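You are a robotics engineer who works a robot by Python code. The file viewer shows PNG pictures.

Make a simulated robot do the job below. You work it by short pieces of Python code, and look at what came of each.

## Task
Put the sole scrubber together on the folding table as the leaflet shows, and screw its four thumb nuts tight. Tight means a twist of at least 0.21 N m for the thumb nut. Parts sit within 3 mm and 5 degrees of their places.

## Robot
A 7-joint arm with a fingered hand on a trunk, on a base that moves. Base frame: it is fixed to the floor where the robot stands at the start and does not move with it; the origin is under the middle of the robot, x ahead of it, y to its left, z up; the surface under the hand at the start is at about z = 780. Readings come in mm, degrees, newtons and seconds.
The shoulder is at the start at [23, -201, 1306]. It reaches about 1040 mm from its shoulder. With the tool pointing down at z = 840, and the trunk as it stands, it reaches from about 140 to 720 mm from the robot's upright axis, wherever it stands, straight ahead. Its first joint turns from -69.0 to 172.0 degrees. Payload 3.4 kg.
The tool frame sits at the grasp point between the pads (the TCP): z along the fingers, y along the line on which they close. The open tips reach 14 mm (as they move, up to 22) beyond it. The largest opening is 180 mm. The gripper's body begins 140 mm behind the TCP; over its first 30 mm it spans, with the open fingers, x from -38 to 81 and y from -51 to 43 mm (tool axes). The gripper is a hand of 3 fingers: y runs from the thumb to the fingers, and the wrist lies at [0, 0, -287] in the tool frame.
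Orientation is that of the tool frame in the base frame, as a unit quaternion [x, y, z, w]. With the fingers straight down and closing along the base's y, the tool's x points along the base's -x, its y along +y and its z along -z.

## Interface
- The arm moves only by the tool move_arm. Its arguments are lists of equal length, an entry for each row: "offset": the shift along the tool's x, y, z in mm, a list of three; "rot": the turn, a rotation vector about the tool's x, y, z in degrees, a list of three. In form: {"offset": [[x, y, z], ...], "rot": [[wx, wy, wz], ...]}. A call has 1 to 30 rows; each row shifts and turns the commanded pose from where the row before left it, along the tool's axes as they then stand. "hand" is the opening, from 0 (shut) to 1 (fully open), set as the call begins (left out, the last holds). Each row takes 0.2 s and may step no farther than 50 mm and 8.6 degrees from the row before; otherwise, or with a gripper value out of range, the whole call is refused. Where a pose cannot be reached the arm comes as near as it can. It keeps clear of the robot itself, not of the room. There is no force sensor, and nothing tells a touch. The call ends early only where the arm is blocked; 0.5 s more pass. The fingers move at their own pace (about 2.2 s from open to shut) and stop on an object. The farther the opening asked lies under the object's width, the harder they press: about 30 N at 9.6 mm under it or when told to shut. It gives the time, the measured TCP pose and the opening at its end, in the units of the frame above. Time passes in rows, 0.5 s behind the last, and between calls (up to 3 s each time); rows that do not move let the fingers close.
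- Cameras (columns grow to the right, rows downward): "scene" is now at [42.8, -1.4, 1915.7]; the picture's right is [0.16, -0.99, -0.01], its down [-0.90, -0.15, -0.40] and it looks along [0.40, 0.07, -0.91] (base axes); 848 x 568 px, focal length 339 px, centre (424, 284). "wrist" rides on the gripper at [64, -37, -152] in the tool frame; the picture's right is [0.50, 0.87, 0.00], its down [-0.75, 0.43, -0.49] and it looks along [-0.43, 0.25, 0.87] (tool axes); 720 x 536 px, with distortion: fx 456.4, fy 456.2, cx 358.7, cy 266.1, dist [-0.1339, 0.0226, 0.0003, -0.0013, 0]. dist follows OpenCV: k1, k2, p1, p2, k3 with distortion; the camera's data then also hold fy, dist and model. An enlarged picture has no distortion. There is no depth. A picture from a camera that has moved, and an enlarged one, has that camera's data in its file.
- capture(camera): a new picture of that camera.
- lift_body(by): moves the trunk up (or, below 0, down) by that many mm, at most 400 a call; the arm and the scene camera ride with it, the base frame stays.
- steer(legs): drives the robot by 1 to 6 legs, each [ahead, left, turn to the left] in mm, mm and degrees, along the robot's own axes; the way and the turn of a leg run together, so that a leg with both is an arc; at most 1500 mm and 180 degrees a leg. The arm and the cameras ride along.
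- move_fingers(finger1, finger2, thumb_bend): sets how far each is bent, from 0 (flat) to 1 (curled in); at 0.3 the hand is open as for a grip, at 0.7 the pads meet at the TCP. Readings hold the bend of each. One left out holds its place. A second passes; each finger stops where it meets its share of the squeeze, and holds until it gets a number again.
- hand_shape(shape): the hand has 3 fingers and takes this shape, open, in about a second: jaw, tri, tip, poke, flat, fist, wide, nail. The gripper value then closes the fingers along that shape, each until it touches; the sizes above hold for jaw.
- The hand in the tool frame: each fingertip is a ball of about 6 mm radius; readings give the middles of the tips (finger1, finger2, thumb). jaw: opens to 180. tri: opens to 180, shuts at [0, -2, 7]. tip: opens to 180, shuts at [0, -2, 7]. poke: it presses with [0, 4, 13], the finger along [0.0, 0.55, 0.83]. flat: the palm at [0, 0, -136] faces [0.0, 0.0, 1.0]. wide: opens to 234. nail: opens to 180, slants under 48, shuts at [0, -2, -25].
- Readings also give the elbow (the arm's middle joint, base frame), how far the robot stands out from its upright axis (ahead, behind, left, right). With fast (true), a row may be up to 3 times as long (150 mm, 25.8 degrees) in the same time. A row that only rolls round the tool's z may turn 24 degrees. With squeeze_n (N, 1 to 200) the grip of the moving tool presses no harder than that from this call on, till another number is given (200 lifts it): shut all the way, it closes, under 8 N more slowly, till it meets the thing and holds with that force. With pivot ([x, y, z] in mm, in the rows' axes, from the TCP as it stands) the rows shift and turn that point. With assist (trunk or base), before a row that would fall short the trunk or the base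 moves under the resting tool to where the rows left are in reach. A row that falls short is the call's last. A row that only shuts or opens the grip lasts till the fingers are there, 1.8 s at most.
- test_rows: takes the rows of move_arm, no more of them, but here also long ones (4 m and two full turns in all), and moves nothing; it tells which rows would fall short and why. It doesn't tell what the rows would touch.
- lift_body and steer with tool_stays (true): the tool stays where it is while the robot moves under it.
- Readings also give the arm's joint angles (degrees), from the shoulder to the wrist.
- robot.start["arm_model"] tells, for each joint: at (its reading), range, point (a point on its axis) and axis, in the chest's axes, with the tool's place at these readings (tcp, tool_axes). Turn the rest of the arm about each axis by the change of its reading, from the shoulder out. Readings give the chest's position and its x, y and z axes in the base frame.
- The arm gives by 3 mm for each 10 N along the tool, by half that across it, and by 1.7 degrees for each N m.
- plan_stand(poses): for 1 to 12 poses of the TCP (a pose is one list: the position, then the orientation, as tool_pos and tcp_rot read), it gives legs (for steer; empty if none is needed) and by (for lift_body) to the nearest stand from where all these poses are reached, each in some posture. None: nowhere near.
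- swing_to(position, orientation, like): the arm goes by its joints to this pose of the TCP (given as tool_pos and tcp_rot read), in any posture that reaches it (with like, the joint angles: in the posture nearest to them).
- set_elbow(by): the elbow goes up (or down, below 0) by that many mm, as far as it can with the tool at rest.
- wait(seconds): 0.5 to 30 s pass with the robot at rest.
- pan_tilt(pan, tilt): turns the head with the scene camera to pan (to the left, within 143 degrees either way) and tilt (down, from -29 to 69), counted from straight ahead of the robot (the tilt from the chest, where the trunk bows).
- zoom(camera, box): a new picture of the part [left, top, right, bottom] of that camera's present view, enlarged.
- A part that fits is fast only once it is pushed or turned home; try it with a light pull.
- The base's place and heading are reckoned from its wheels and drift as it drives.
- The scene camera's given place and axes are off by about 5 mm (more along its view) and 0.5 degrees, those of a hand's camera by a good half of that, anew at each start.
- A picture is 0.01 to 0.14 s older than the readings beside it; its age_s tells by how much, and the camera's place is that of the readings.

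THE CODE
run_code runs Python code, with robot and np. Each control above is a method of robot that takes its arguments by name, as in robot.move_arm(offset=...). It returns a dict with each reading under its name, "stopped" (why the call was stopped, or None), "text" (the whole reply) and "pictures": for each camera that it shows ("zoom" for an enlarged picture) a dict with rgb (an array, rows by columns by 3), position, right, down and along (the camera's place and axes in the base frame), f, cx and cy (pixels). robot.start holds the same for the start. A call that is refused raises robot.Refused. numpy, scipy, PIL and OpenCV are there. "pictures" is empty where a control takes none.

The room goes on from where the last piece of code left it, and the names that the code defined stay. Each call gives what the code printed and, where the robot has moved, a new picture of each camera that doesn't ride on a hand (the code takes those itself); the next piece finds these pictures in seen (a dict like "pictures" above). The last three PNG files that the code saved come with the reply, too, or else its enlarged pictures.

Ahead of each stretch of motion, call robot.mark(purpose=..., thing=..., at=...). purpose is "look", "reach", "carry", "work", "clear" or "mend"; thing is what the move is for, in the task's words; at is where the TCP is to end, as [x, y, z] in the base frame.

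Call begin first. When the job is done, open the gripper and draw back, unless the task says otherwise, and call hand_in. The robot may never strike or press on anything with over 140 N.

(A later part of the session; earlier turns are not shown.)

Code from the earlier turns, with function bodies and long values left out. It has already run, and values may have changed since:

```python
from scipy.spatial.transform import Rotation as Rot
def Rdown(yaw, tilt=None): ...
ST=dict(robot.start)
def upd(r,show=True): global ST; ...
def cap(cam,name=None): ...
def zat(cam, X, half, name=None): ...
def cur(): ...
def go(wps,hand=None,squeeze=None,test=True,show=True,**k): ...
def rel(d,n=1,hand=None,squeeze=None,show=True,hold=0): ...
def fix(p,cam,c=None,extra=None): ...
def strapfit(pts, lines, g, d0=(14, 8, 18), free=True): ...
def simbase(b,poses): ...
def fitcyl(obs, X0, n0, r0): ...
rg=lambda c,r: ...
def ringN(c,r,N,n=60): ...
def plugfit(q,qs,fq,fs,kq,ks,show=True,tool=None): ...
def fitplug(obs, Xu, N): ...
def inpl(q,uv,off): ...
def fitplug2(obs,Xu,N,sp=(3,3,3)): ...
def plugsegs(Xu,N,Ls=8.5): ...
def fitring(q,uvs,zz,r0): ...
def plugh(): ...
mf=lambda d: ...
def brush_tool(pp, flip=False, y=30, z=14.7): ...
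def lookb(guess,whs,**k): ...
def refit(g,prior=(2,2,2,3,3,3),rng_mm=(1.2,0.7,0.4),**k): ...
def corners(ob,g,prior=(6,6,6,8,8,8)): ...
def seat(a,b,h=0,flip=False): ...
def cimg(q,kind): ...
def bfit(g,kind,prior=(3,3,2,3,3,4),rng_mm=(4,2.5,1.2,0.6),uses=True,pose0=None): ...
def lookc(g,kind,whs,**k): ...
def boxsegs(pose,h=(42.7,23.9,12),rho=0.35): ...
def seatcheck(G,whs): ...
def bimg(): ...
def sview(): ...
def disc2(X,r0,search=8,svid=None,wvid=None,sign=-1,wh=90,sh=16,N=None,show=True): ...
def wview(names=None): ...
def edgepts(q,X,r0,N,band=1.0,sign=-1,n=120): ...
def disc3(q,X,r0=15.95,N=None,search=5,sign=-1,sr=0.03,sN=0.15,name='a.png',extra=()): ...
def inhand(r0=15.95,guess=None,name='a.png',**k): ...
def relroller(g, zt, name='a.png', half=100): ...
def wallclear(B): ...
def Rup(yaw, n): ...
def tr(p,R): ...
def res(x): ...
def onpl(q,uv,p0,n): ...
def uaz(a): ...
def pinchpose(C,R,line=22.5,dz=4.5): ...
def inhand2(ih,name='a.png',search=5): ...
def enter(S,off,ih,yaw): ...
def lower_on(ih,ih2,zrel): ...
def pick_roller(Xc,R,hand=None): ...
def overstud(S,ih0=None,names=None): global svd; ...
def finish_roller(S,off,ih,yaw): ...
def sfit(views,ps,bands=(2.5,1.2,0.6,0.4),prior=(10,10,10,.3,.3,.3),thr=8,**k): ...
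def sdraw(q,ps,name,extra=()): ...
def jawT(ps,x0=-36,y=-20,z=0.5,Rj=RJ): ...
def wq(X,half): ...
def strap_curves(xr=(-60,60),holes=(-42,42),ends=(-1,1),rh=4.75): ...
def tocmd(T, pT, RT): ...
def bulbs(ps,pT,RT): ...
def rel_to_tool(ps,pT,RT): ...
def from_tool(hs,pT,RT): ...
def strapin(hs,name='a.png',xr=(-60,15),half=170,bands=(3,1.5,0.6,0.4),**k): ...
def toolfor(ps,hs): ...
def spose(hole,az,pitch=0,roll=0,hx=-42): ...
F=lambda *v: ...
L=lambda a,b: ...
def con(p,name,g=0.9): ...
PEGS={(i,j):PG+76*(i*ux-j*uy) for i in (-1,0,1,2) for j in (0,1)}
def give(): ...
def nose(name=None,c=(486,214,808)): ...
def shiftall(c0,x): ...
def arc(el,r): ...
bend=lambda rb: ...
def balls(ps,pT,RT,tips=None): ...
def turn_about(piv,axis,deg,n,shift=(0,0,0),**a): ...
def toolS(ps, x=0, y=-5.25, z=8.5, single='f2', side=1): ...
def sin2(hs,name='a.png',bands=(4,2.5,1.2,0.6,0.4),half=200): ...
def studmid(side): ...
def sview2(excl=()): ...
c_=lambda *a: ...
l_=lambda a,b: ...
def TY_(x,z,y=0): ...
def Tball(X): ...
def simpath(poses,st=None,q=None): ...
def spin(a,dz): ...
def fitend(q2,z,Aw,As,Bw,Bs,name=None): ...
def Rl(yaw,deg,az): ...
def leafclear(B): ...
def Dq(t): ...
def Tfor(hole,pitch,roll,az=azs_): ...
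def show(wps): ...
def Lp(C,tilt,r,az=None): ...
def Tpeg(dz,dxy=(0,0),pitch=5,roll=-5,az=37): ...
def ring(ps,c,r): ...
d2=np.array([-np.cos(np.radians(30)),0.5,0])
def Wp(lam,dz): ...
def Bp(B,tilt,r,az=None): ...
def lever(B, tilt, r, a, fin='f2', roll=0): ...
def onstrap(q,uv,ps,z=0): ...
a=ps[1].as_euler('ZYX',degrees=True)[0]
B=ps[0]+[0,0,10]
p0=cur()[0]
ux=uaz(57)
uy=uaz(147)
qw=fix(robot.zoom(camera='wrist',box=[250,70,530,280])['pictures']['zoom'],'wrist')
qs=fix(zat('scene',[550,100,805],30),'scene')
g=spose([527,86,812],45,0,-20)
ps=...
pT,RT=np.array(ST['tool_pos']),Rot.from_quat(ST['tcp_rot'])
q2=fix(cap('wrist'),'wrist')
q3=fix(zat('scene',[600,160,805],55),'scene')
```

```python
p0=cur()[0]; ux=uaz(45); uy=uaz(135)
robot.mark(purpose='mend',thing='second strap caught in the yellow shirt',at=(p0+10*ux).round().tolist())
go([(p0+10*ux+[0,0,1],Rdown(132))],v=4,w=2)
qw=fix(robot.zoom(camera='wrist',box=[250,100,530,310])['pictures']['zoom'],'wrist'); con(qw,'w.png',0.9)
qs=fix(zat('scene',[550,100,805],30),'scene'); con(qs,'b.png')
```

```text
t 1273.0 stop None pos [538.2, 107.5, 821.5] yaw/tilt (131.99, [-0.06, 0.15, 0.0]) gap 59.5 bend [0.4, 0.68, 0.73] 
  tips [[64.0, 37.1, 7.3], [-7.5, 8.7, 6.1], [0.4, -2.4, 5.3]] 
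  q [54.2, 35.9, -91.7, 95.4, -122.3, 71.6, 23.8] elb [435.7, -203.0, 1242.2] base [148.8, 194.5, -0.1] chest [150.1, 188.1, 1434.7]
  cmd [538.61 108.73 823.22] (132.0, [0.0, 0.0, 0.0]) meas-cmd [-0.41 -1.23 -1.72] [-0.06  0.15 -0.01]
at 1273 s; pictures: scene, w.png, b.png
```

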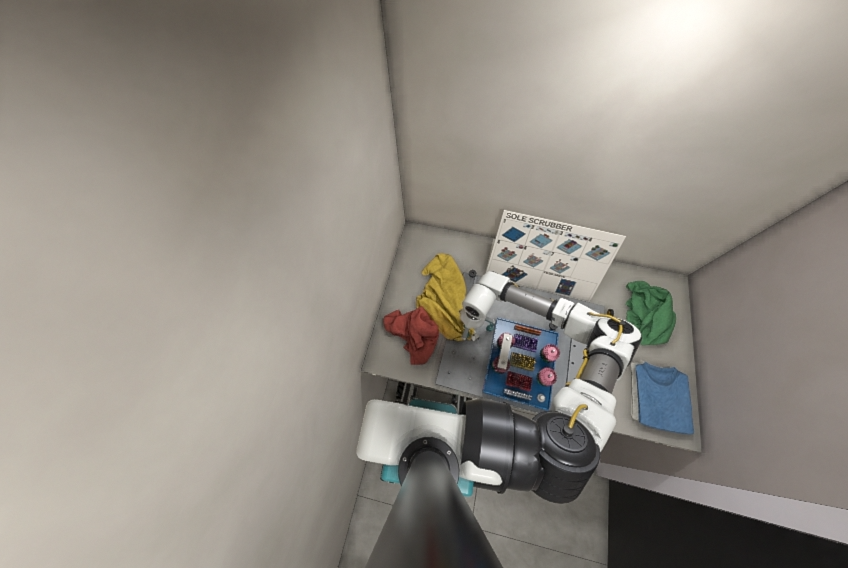

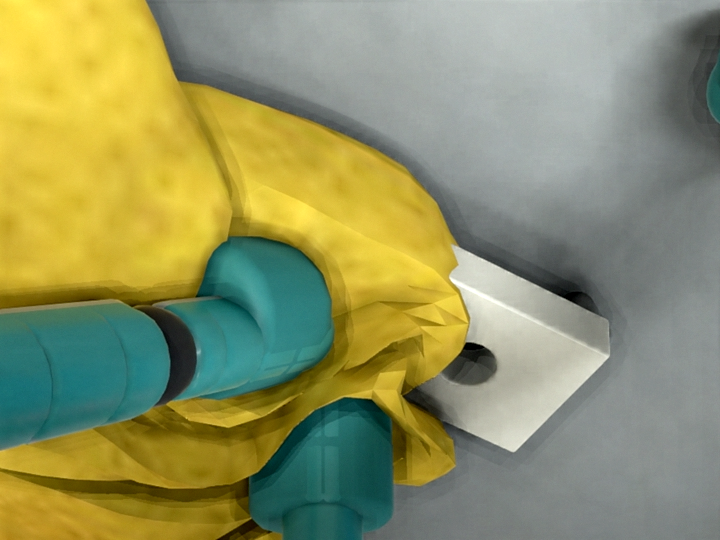

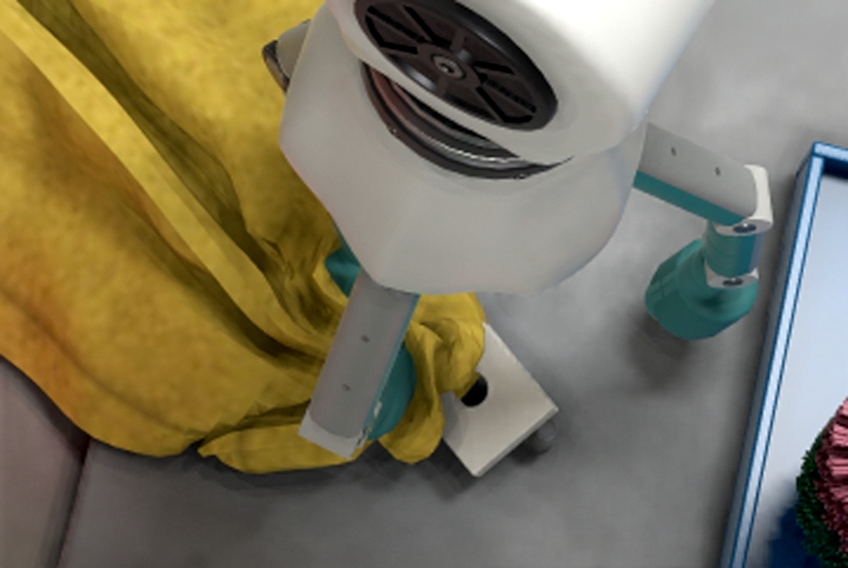

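```python
p0=cur()[0]; ux=uaz(45); uy=uaz(135)
go([(p0+7*ux+[0,0,-1],Rdown(132))],v=4,w=2)
qw0=fix(robot.zoom(camera='wrist',box=[250,100,530,310])['pictures']['zoom'],'wrist'); con(qw0,'a.png',0.9)
qs=fix(zat('scene',[550,100,805],30),'scene'); con(qs,'b.png')
```

```text
t 1274.2 stop None pos [543.9, 114.1, 822.1] yaw/tilt (132.1, [-0.06, 0.15, 0.0]) gap 59.6 bend [0.4, 0.68, 0.72] 
  tips [[64.0, 37.1, 7.3], [-7.5, 8.7, 6.1], [0.4, -2.4, 5.3]] 
  q [54.3, 35.0, -91.6, 94.3, -122.1, 71.6, 23.4] elb [438.9, -200.4, 1239.6] base [148.8, 194.5, -0.1] chest [150.2, 188.0, 1434.7]
  cmd [543.56 113.68 822.22] (132.0, [0.0, 0.0, 0.0]) meas-cmd [ 0.34  0.42 -0.12] [-0.06  0.15  0.1 ]
at 1275 s; pictures: scene, a.png, b.png
```

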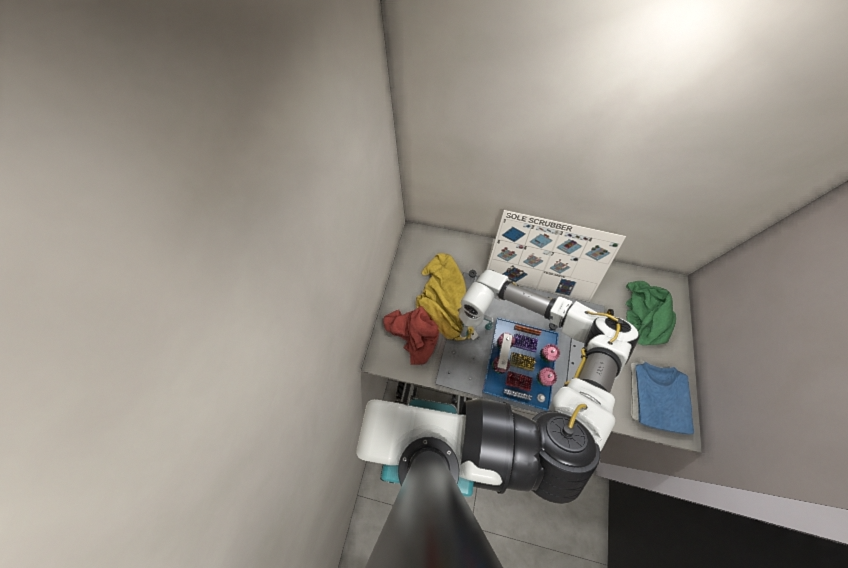

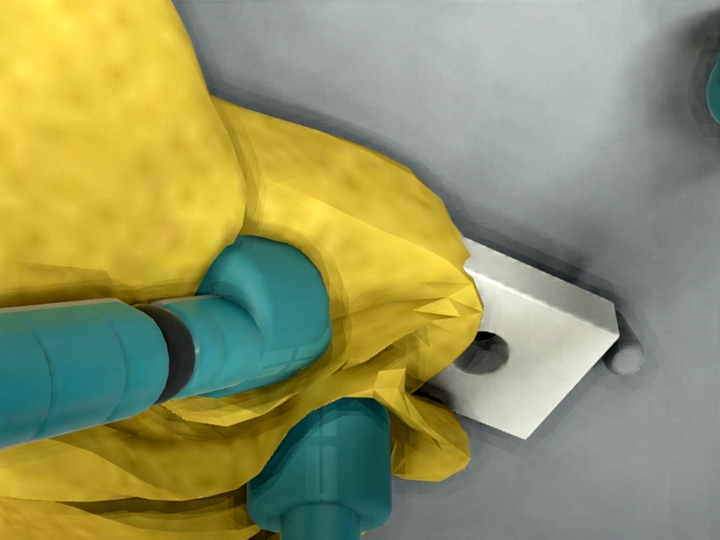

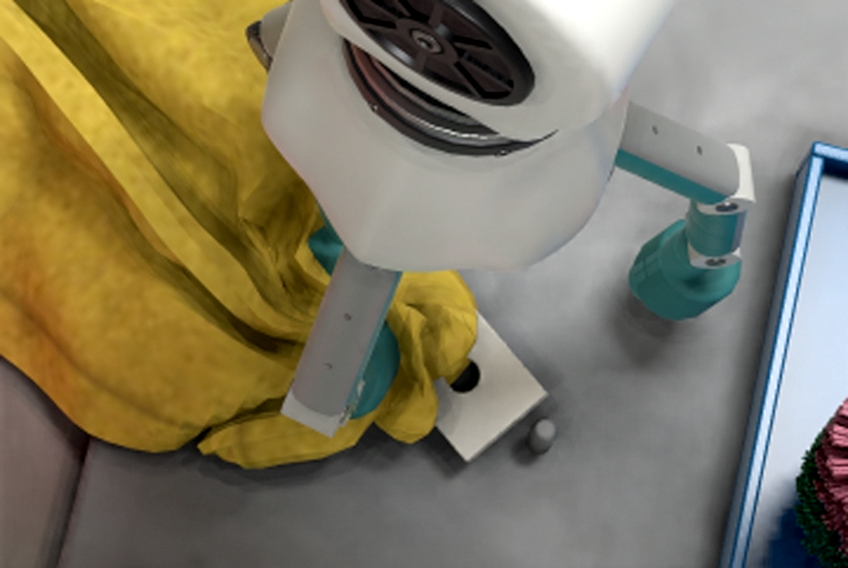

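```python
g=spose([527,92,808],45,0,-20)
ps=strapfit([(qw0,c_(-60,-14,0),(619,336),2),(qw0,c_(-60,-14,-8),(613,303),2),(qw0,c_(-60,14,0),(527,439),2),(qs,c_(-60,-14,0),(548,395),4),(qs,c_(-60,14,0),(468,461),4)],
 [(qw0,l_((-60,-14,0),(60,-14,0)),(468,267),2),(qw0,l_((-60,-14,-8),(60,-14,-8)),(466,237),2),(qw0,l_((-60,14,0),(60,14,0)),(455,413),2),(qs,l_((-60,-14,0),(60,-14,0)),(479,314),3)],g,free=False)
def pinfo(ps):
    print(ps[0],ps[1].as_euler('ZYX',degrees=True))
    pT,RT=np.array(ST['tool_pos']),Rot.from_quat(ST['tcp_rot']); balls(ps,pT,RT)
    print('hole',ps[0]+ps[1].apply([-42,0,0]),'near',ps[0]+ps[1].apply([-60,0,0]),'far',ps[0]+ps[1].apply([60,0,0]))
    print({k:ps[1].inv().apply(PEGS[k]-ps[0]).round(0).tolist() for k in [(1,1),(2,0),(1,0)]})
pinfo(ps)
r=upd(robot.move_fingers(finger1=0.56,finger2=0.6,thumb_bend=0.6))
p0=cur()[0]; Hh=ps[0]+ps[1].apply([-42,0,0])
robot.mark(purpose='mend',thing='yellow shirt at the second strap',at=[Hh[0],Hh[1],870])
go([(p0+[0,0,35],Rdown(125)),([Hh[0],Hh[1],870],Rdown(70)),([Hh[0],Hh[1],870],Rdown(15))],v=25,w=8,blend=15)
qw,pT,RT=wq(ps[0]+ps[1].apply([-20,0,0]),150); con(qw,'a.png',0.9)
qs=fix(zat('scene',[550,110,805],30),'scene'); con(qs,'b.png')
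```

```text
res [ 0.9 -1.1  0.9 -0.1 -0.9  0.5 -1.4 -0.5 -1.7  0.   0.3  0.2 -0.4  1.   0.   0.   0. ] d [14.  8. 18.]
[554.8  119.48 807.69] [ 47.42  -1.27 -16.03]
f1 strap frame [-54.1 -56.   -7.4] z 814.8
f2 strap frame [-19.1   9.8  11.9] z 816.0
th strap frame [-8.8  1.1 10. ] z 816.8
hole [526.39  88.56 806.76] near [514.21  75.31 806.37] far [595.39 163.65 809.02]
{(1, 1): [-67.0, -6.0, -6.0], (2, 0): [40.0, -20.0, -13.0], (1, 0): [-6.0, 38.0, 5.0]}
t 1275.4 stop None pos [544.0, 114.2, 822.3] yaw/tilt (132.1, [-0.06, 0.15, 0.0]) gap 43.0 bend [0.56, 0.6, 0.6] 
  tips [[33.2, 19.3, 8.0], [-24.6, 13.6, 7.8], [-0.2, -28.9, 6.7]] 
  q [54.3, 35.0, -91.6, 94.3, -122.1, 71.6, 23.4] elb [438.6, -202.0, 1238.1] base [148.8, 194.5, -0.1] chest [150.2, 188.0, 1434.7]
t 1279.6 stop None pos [526.3, 88.9, 868.1] yaw/tilt (15.06, [0.21, 0.14, 0.0]) gap 43.6 bend [0.56, 0.6, 0.6] 
  tips [[33.2, 19.3, 8.0], [-24.6, 13.6, 7.8], [-0.4, -29.2, 8.0]] 
  q [41.5, 40.7, -70.9, 105.0, -127.9, 84.9, 135.0] elb [384.7, -235.6, 1209.4] base [148.8, 194.5, -0.1] chest [149.8, 187.7, 1434.4]
  cmd [526.39  88.56 870.  ] (15.0, [0.0, 0.0, 0.0]) meas-cmd [-0.09  0.34 -1.9 ] [0.21 0.14 0.06]
at 1280 s; pictures: scene, a.png, b.png
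```

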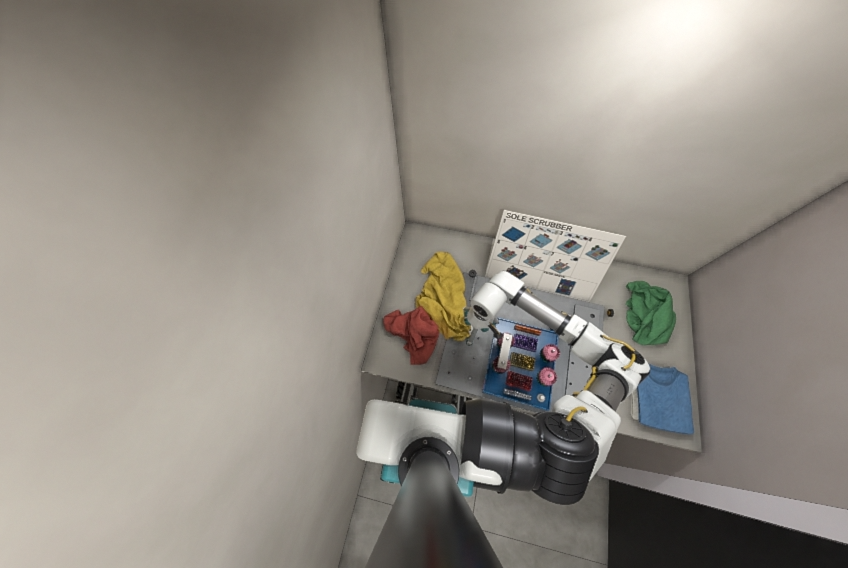

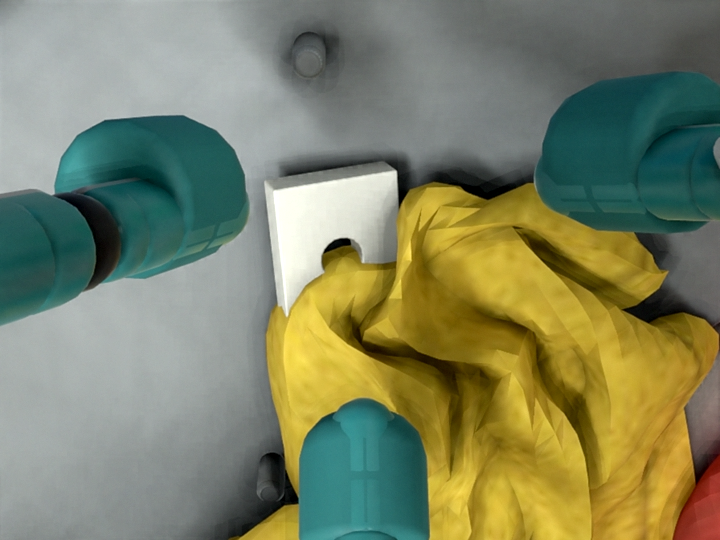

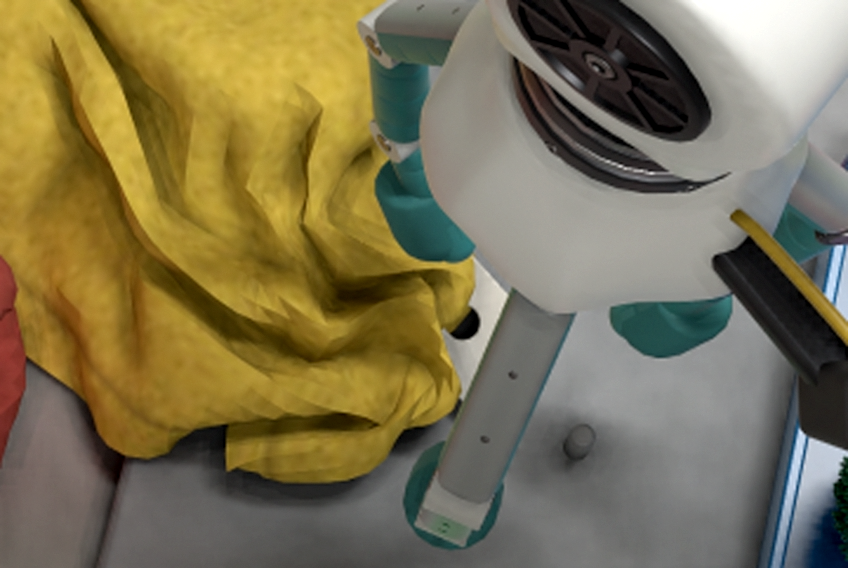

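```python
g=spose([536,102,805],47,0,-10)
ps=strapfit([(qw,c_(-60,-14,0),(273,191),1.5),(qw,c_(-60,-14,-8),(265,180),1.5),(qw,c_(-60,14,0),(398,172),1.5),(qw,c_(-60,14,-8),(383,162),1.5),(qw,c_(-42,0,0),(342,257),3),(qs,c_(-42,0,0),(463,322),4)],
 [(qw,l_((-60,-14,0),(60,-14,0)),(285,314),1.5),(qw,l_((-60,-14,-8),(60,-14,-8)),(276,305),1.5),(qs,l_((-60,-14,0),(60,-14,0)),(475,260),3),(qs,l_((-60,14,0),(60,14,0)),(462,398),3)],g,free=False)
pinfo(ps); sdraw(qw,ps,'a.png')
qq,_,_=wq(ps[0]+ps[1].apply([-35,0,0]),55); con(qq,'w.png',0.9)
q3=fix(zat('scene',[590,150,805],45),'scene'); sdraw(q3,ps,'b.png')
```

```text
res [ 0.3 -0.1 -0.9  0.4 -0.2 -0.7  1.1 -0.3 -0.1  0.9 -1.2 -0.8 -0.1 -0.2 -0.4  1.2  0.   0.   0. ] d [14.  8. 18.]
[569.67 131.4  807.1 ] [ 48.28  -1.76 -18.04]
f1 strap frame [-76.1  19.4  64.7] z 860.2
f2 strap frame [-30.9 -14.9  52.2] z 860.3
th strap frame [-74.6 -36.6  46.1] z 860.0
hole [541.73 100.07 805.81] near [529.76  86.64 805.26] far [609.58 176.17 808.94]
{(1, 1): [-86.0, -3.0, -3.0], (2, 0): [20.0, -17.0, -12.0], (1, 0): [-25.0, 41.0, 9.0]}
at 1280 s; pictures: a.png, w.png, b.png
```

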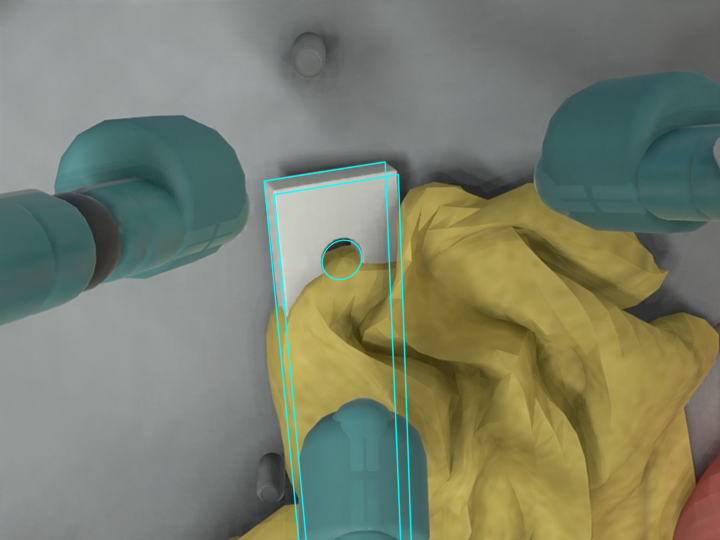

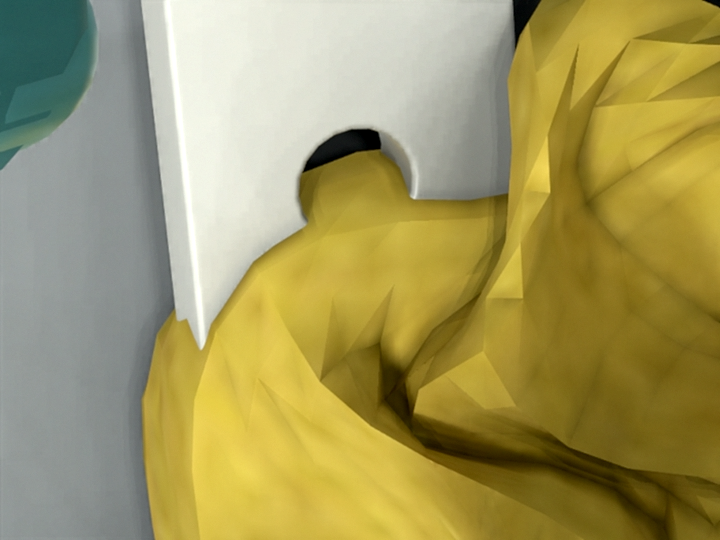

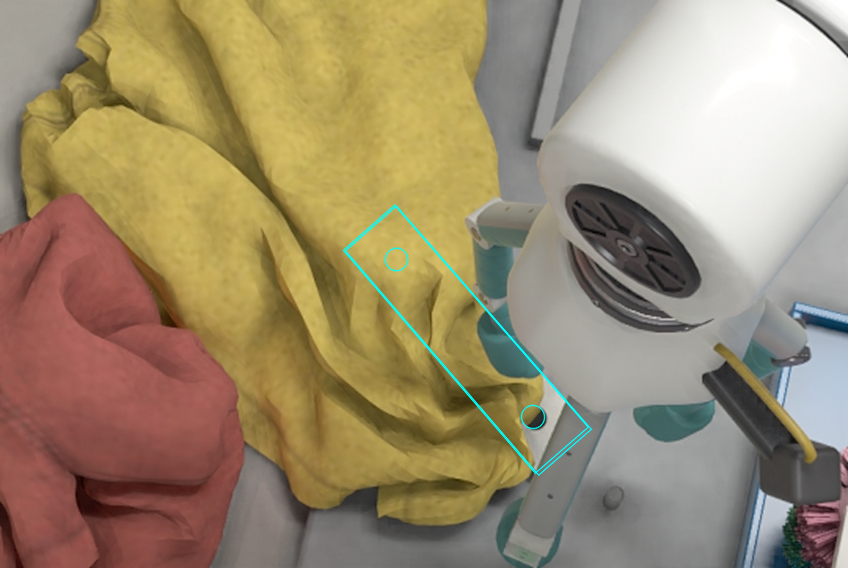

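```python
a=48.3; ux=uaz(a); uy=uaz(a+90); S0=ps[0].copy()
C=np.r_[(S0-24*ux+3*uy)[:2],820.0]
robot.mark(purpose='mend',thing='yellow shirt at the second strap',at=C.round().tolist())
r=upd(robot.move_fingers(finger1=0.625,finger2=0.35,thumb_bend=0.625))
Rp=Rl(a-30,8,a+180)
go([(C+[0,0,14],Rp),(C,Rp)],v=14,w=4,blend=6)
pinfo(ps)
qw,pT,RT=wq(ps[0]+ps[1].apply([-30,0,0]),130); sdraw(qw,ps,'a.png')
qs=fix(zat('scene',[560,120,805],30),'scene'); con(qs,'b.png')
```

```text
t 1280.8 stop None pos [526.2, 88.9, 868.0] yaw/tilt (15.06, [0.21, 0.14, 0.0]) gap 28.2 bend [0.62, 0.35, 0.62] 
  tips [[21.0, 13.1, 8.4], [-73.8, 42.0, 8.0], [0.8, -25.1, 8.4]] 
  q [41.5, 40.7, -70.9, 105.0, -128.0, 84.8, 135.0] elb [384.7, -235.6, 1209.4] base [148.8, 194.5, -0.1] chest [149.8, 187.7, 1434.3]
t 1282.5 stop None pos [552.5, 117.3, 819.0] yaw/tilt (18.47, [6.32, -5.25, 0.0]) gap 28.2 bend [0.62, 0.35, 0.62] 
  tips [[21.0, 13.1, 8.4], [-73.8, 42.0, 8.0], [0.8, -25.1, 8.4]] 
  q [37.6, 38.9, -71.2, 99.0, -132.8, 72.1, 129.2] elb [371.9, -225.3, 1187.6] base [148.8, 194.5, -0.1] chest [149.7, 187.7, 1434.4]
  cmd [551.47 115.48 820.  ] (18.3, [5.97, -5.32, 0.0]) meas-cmd [ 1.03  1.82 -1.  ] [0.33 0.05 0.19]
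[569.67 131.4  807.1 ] [ 48.28  -1.76 -18.04]
f1 strap frame [-32.3  23.1  10.7] z 809.1
f2 strap frame [63.7 -1.3 14.5] z 823.2
th strap frame [-33.7 -17.8  -3. ] z 808.7
hole [541.73 100.07 805.81] near [529.76  86.64 805.26] far [609.58 176.17 808.94]
{(1, 1): [-86.0, -3.0, -3.0], (2, 0): [20.0, -17.0, -12.0], (1, 0): [-25.0, 41.0, 9.0]}
at 1283 s; pictures: scene, a.png, b.png
```

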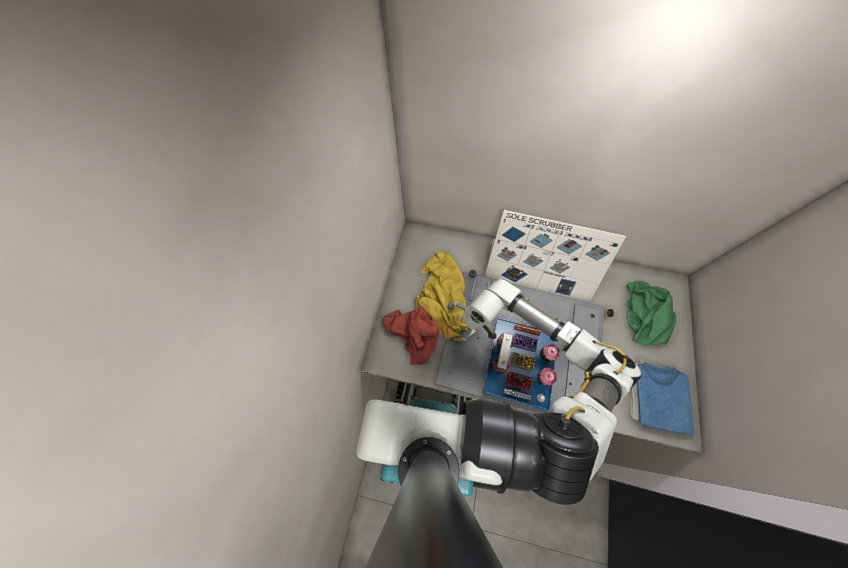

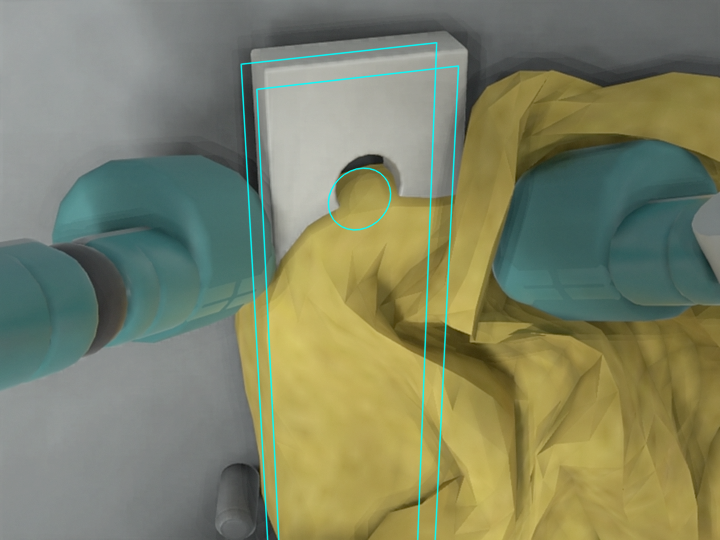

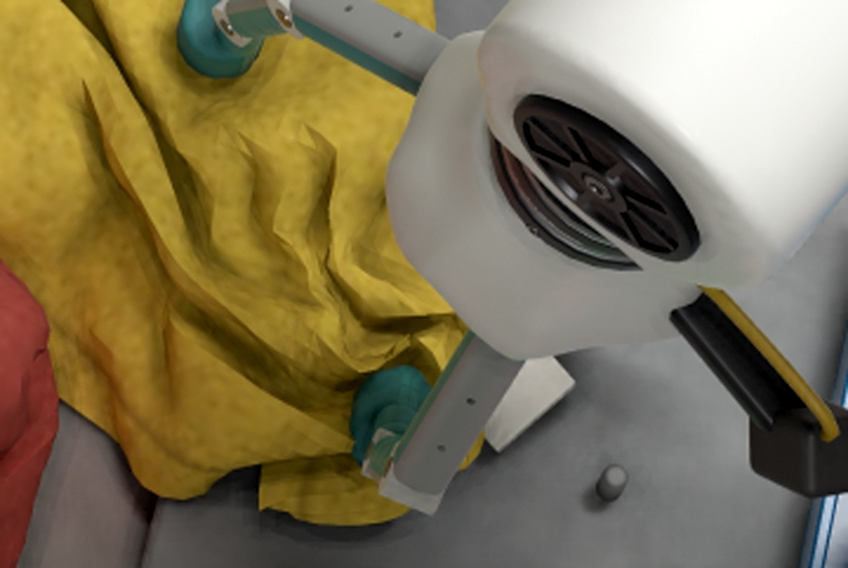

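```python
qa=qw
ps=strapfit([(qa,c_(-60,-14,0),(264,69),1.5),(qa,c_(-60,-14,-8),(251,50),1.5),(qa,c_(-60,14,0),(467,49),1.5),(qa,c_(-60,14,-8),(446,32),1.5),(qa,c_(-42,0,0),(368,184),3),(qs,c_(-60,-14,0),(576,383),4),(qs,c_(-60,14,0),(497,451),4)],
 [(qa,l_((-60,-14,0),(60,-14,0)),(274,262),1.5),(qa,l_((-60,14,0),(60,14,0)),(466,110),1.5)],ps,free=False)
pinfo(ps); sdraw(qa,ps,'a.png')
for y_ in (-14,0,14): print(ps[0]+ps[1].apply([-30,y_,0]))
```

```text
res [ 0.1 -0.1 -0.2  0.4  0.2 -0.3  0.6 -0.2 -0.   1.  -0.4  0.3 -0.6  0.5 -0.2 -1.   0.   0.   0. ] d [14.  8. 18.]
[567.81 131.52 806.3 ] [ 48.62  -2.66 -16.  ]
f1 strap frame [-30.9  21.9  10.7] z 809.1
f2 strap frame [65.1 -2.5 13.7] z 823.2
th strap frame [-32.6 -19.5  -1.5] z 808.7
hole [540.07 100.04 804.35] near [528.19  86.55 803.52] far [607.43 176.5  809.09]
{(1, 1): [-85.0, -4.0, -2.0], (2, 0): [21.0, -19.0, -11.0], (1, 0): [-23.0, 39.0, 8.0]}
[557.98 100.01 808.76]
[548.   109.04 804.91]
[538.02 118.07 801.05]
at 1283 s; pictures: a.png
```

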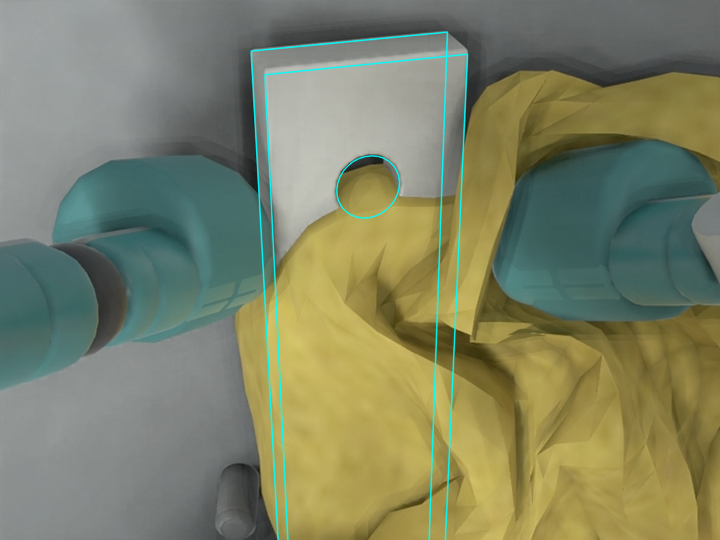

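```python
rel([0,0,7],2,squeeze=60,show=False)
r=upd(robot.move_fingers(finger1=0.655,thumb_bend=0.66),False)
rel([0,0,-5],2,show=False); print(give())
r=upd(robot.move_fingers(finger1=0.74,thumb_bend=0.74)); print(give())
pinfo(ps)
qw,pT,RT=wq(ps[0]+ps[1].apply([-30,0,0]),130); con(qw,'a.png')
qs=fix(zat('scene',[560,120,805],30),'scene'); con(qs,'b.png')
```

```text
[ 1.13 -0.38 -0.4 ]
t 1286.2 stop None pos [552.3, 115.0, 821.6] yaw/tilt (18.58, [6.21, -5.26, 0.0]) gap 0.0 bend [0.71, 0.35, 0.71] 
  tips [[1.4, 7.9, 2.8], [-73.8, 42.0, 8.0], [-0.2, -4.7, 6.8]] 
  q [37.6, 39.1, -71.0, 99.4, -132.8, 72.3, 129.2] elb [372.3, -227.4, 1188.7] base [148.8, 194.5, -0.1] chest [149.7, 187.6, 1434.4]
[ 0.83 -0.48 -0.4 ]
[567.81 131.52 806.3 ] [ 48.62  -2.66 -16.  ]
f1 strap frame [-18.9   4.1  15.6] z 819.2
f2 strap frame [63.4 -4.4 15.9] z 825.7
th strap frame [-23.4  -5.9   8. ] z 814.5
hole [540.07 100.04 804.35] near [528.19  86.55 803.52] far [607.43 176.5  809.09]
{(1, 1): [-85.0, -4.0, -2.0], (2, 0): [21.0, -19.0, -11.0], (1, 0): [-23.0, 39.0, 8.0]}
at 1286 s; pictures: scene, a.png, b.png
```

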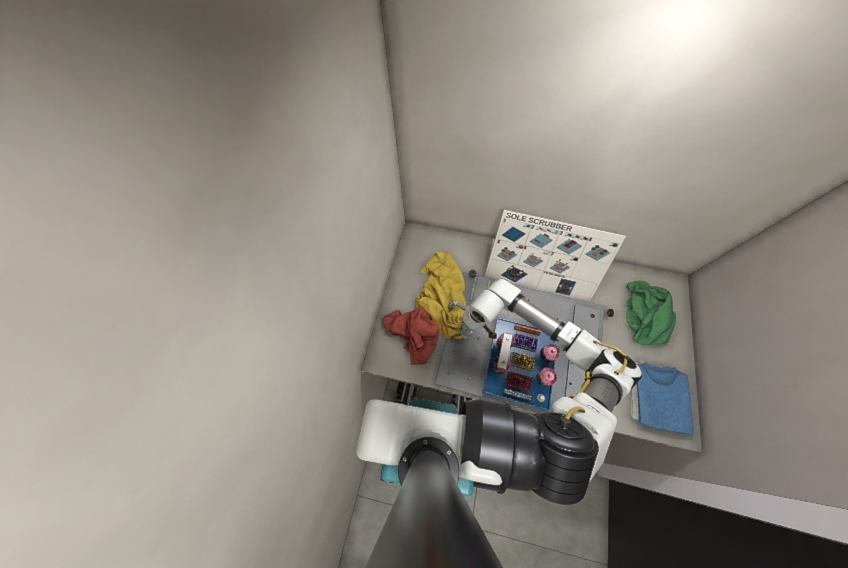

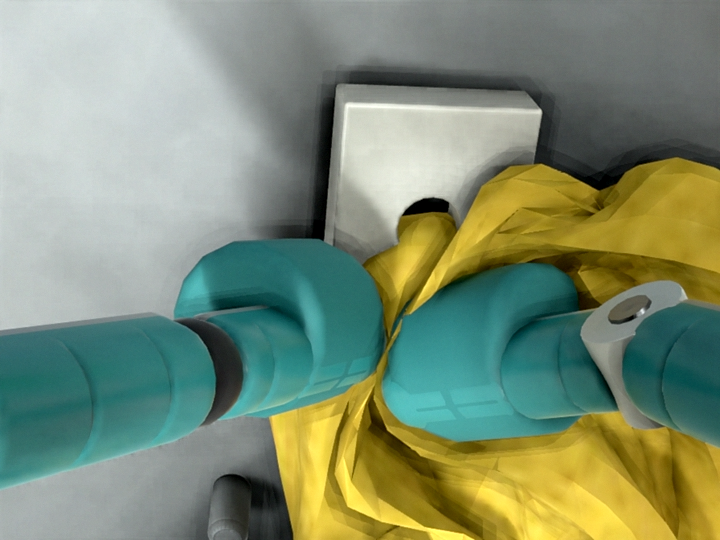

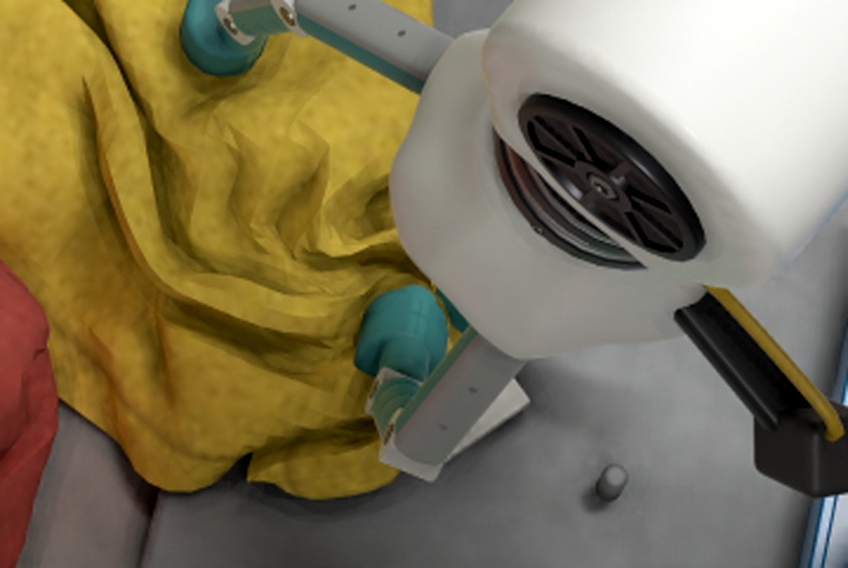

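```python
p0=cur()[0]
robot.mark(purpose='mend',thing='pull the yellow shirt off the second strap',at=(p0-42*ux+[0,0,6]).round().tolist())
go([(p0-15*ux+[0,0,7],Rl(a-30,4,a+180)),(p0-42*ux-3*uy+[0,0,5],Rl(a-30,0,a))],v=9,w=3,blend=5)
qw,pT,RT=wq(cur()[0]+[0,0,-15],150); con(qw,'a.png')
qs=fix(zat('scene',[540,110,805],30),'scene'); con(qs,'b.png')
```

```text
t 1288.2 stop None pos [527.8, 83.0, 826.0] yaw/tilt (18.53, [0.26, -0.19, 0.0]) gap 0.0 bend [0.71, 0.33, 0.71] 
  tips [[1.4, 7.9, 2.8], [-77.3, 43.2, 6.7], [-0.2, -4.7, 6.8]] 
  q [38.8, 40.0, -72.0, 100.3, -130.6, 79.9, 129.4] elb [375.1, -230.0, 1195.7] base [148.8, 194.5, -0.1] chest [149.9, 188.2, 1434.4]
  cmd [525.77  82.13 827.  ] (18.3, [0.0, 0.0, 0.0]) meas-cmd [ 2.03  0.87 -1.  ] [ 0.26 -0.19  0.23]
at 1288 s; pictures: scene, a.png, b.png
```

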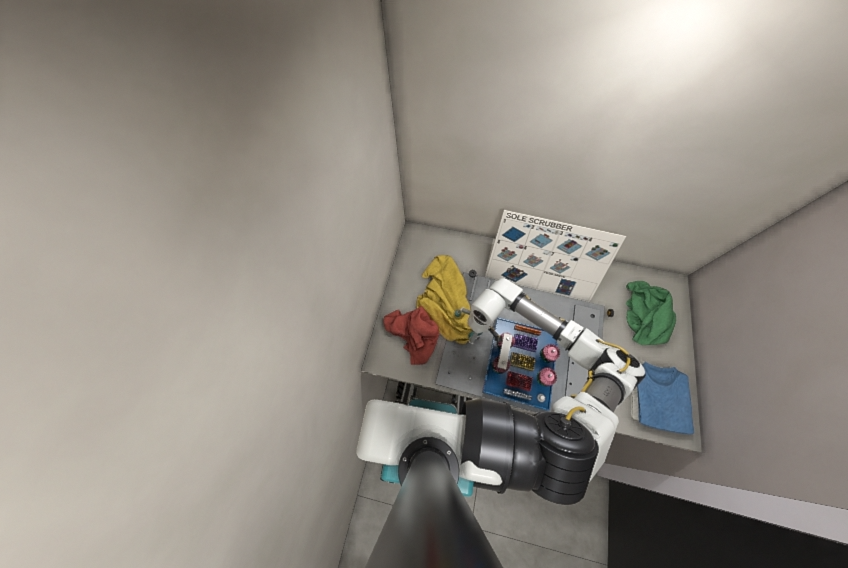

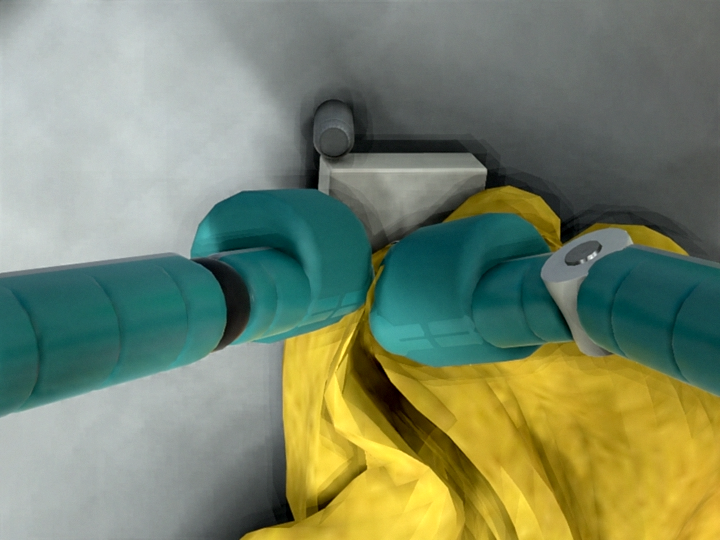

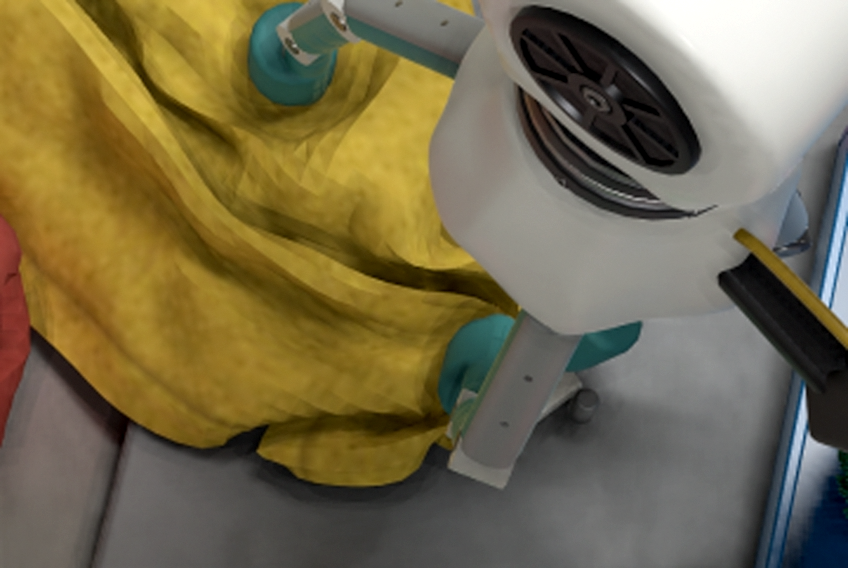

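```python
qa=qw
g=spose([527,85,804],48,0,-12)
ps=strapfit([(qa,c_(-60,-14,0),(330,170),1.5),(qa,c_(-60,-14,-8),(319,153),2.5),(qa,c_(-60,14,0),(486,170),1.5),(qa,c_(-60,14,-8),(473,153),1.5),(qs,c_(-60,-14,0),(583,385),6)],
 [(qa,l_((-60,-14,0),(60,-14,0)),(329,195),1.5),(qa,l_((-60,14,0),(60,14,0)),(486,188),1.5),(qs,l_((-60,-14,0),(-60,14,0)),(541,421),4)],g,free=False)
pinfo(ps); q2=fix(cap('wrist'),'wrist'); sdraw(q2,ps,'a.png')
q3=fix(zat('scene',[570,130,805],45),'scene'); sdraw(q3,ps,'b.png')
```

```text
res [ 0.1  0.1  0.3  0.   1.5 -0.2 -0.2  0.1 -0.   0.5 -0.6 -0.6 -0.4  0.   0.   0. ] d [14.  8. 18.]
[551.52 116.64 804.49] [ 43.29   1.99 -13.1 ]
f1 strap frame [-38.9  -4.4  16.8] z 823.2
f2 strap frame [47.4 -5.2 16.2] z 819.8
th strap frame [-42.6 -15.2  10. ] z 819.2
hole [520.97  87.85 805.95] near [507.88  75.52 806.58] far [595.17 157.76 802.41]
{(1, 1): [-62.0, -11.0, -7.0], (2, 0): [46.0, -19.0, -5.0], (1, 0): [-4.0, 37.0, 6.0]}
at 1288 s; pictures: a.png, b.png
```

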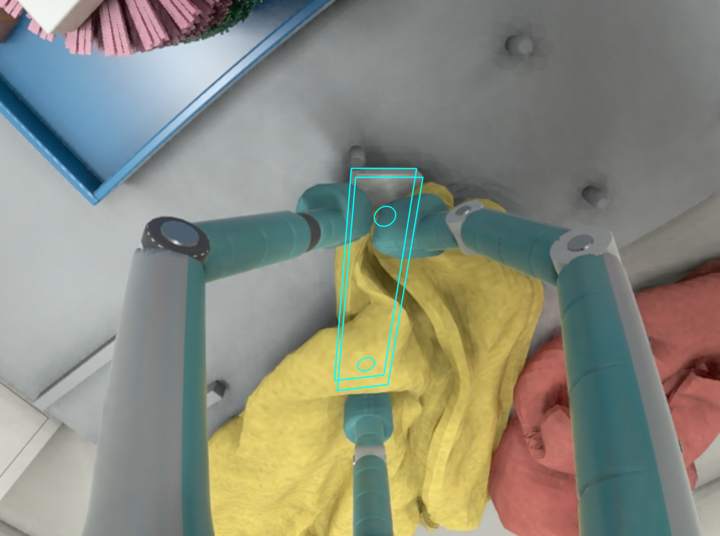

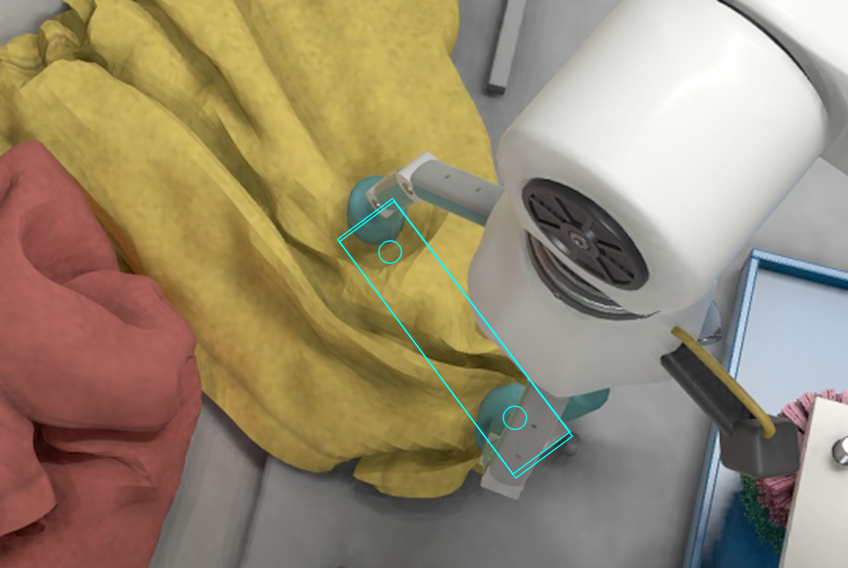

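```python
a=48.3; ux=uaz(a); uy=uaz(a+90); p0=cur()[0]
go([(p0+2*uy+[0,0,1],Rl(a-30,12,a+180))],v=9,w=4,show=False)
r=upd(robot.move_fingers(finger2=0.49),False)
p1=p0+4*uy+[0,0,1]
go([(p1,Rl(a-30,9,a))],v=9,w=4)
pinfo(ps)
qw,pT,RT=wq(cur()[0]+[0,0,-15]+15*ux,190); con(qw,'a.png')
qs=fix(zat('scene',[540,110,805],30),'scene'); con(qs,'b.png')
```

```text
t 1293.6 stop None pos [524.8, 86.1, 830.3] yaw/tilt (18.23, [-6.11, 5.52, 0.0]) gap 0.0 bend [0.71, 0.49, 0.71] 
  tips [[1.4, 7.9, 2.8], [-46.2, 26.7, 8.0], [-0.2, -4.7, 6.8]] 
  q [42.2, 34.2, -73.8, 94.4, -128.2, 88.8, 129.8] elb [404.5, -197.4, 1194.1] base [148.8, 194.5, -0.1] chest [150.2, 190.3, 1435.1]
  cmd [522.78  84.79 828.  ] (18.3, [-6.72, 5.99, 0.0]) meas-cmd [2.02 1.31 2.3 ] [ 0.6  -0.47 -0.08]
[551.52 116.64 804.49] [ 43.29   1.99 -13.1 ]
f1 strap frame [-39.5  -1.1  21.6] z 827.1
f2 strap frame [10.7 -1.8 10.5] z 814.7
th strap frame [-43.8 -12.2  15.5] z 823.9
hole [520.97  87.85 805.95] near [507.88  75.52 806.58] far [595.17 157.76 802.41]
{(1, 1): [-62.0, -11.0, -7.0], (2, 0): [46.0, -19.0, -5.0], (1, 0): [-4.0, 37.0, 6.0]}
at 1294 s; pictures: scene, a.png, b.png
```

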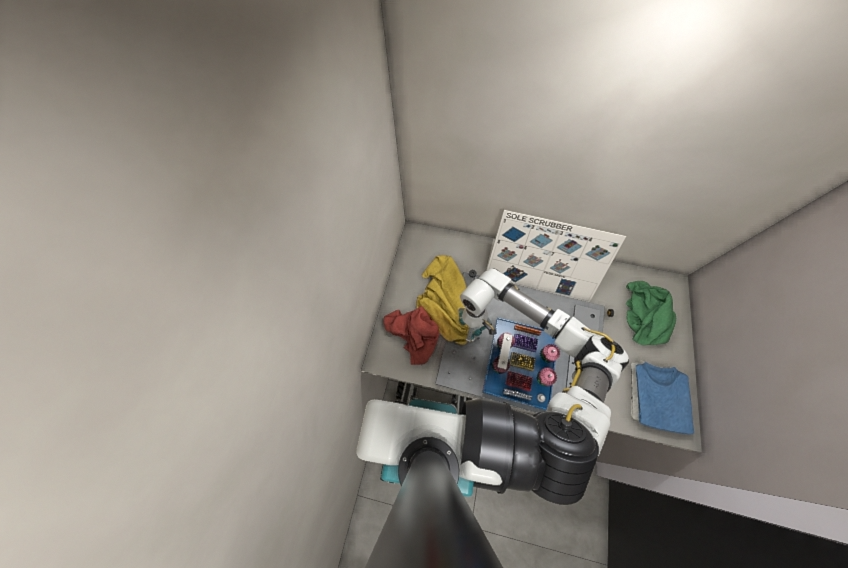

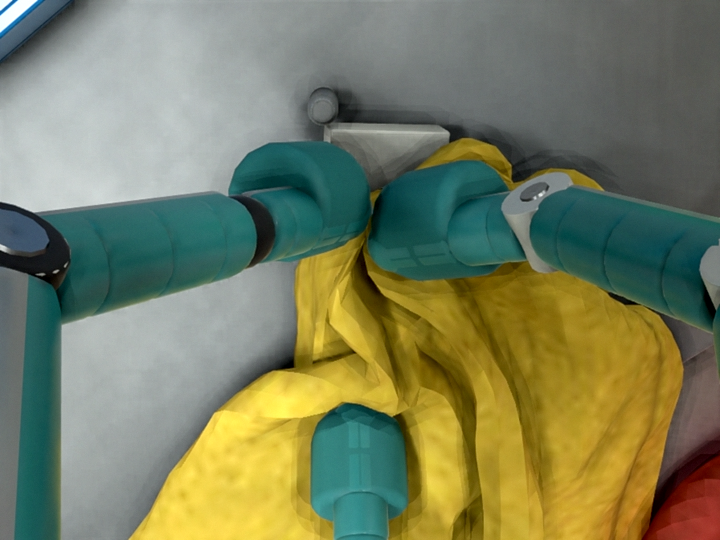

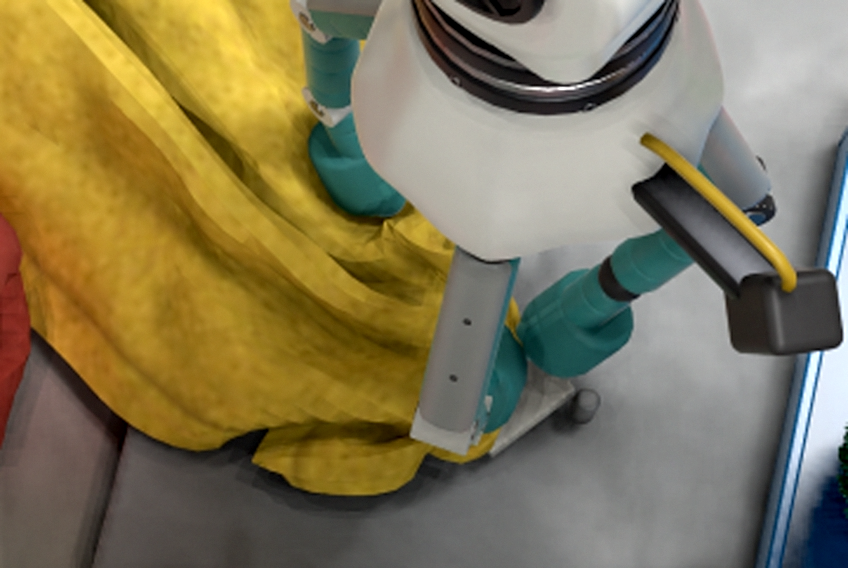

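```python
p_,R_=cur(); rr=53.3; B0=p_+R_.apply(d2*rr+[0,0,7]); print(B0)
def snap(n1='a.png',n2='b.png'):
    global qw,qs,pT,RT
    qw,pT,RT=wq(ps[0]+ps[1].apply([-30,0,5]),170); con(qw,n1)
    qs=fix(zat('scene',ps[0]+ps[1].apply([-30,0,10]),28),'scene'); con(qs,n2)
robot.mark(purpose='mend',thing='pull the yellow shirt off the second strap',at=lever(B0,40,rr,a)[0].round().tolist())
go([lever(B0-[0,0,2],17,rr,a),lever(B0-[0,0,4],26,rr,a)],v=6,w=3,blend=2); pinfo(ps); snap()
```

```text
[557.07 123.28 812.75]
t 1295.7 stop None pos [527.3, 91.9, 839.4] yaw/tilt (18.15, [-18.83, 16.87, 0.0]) gap 0.0 bend [0.71, 0.5, 0.71] 
  tips [[-1.0, 7.1, 3.1], [-44.8, 23.8, 6.0], [0.3, -3.6, 6.2]] 
  q [47.2, 22.0, -76.4, 77.7, -124.8, 103.2, 127.1] elb [443.0, -123.1, 1190.5] base [148.8, 194.5, -0.1] chest [151.0, 190.7, 1434.2]
  cmd [527.25  89.8  838.4 ] (18.3, [-19.41, 17.3, 0.0]) meas-cmd [0.05 2.1  1.  ] [ 0.54 -0.47 -0.15]
[551.52 116.64 804.49] [ 43.29   1.99 -13.1 ]
f1 strap frame [-33.4  -2.2  29.3] z 834.7
f2 strap frame [ 8.4 -1.4  8. ] z 812.3
th strap frame [-39.9 -11.1  27. ] z 834.7
hole [520.97  87.85 805.95] near [507.88  75.52 806.58] far [595.17 157.76 802.41]
{(1, 1): [-62.0, -11.0, -7.0], (2, 0): [46.0, -19.0, -5.0], (1, 0): [-4.0, 37.0, 6.0]}
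at 1297 s; pictures: scene, a.png, b.png
```

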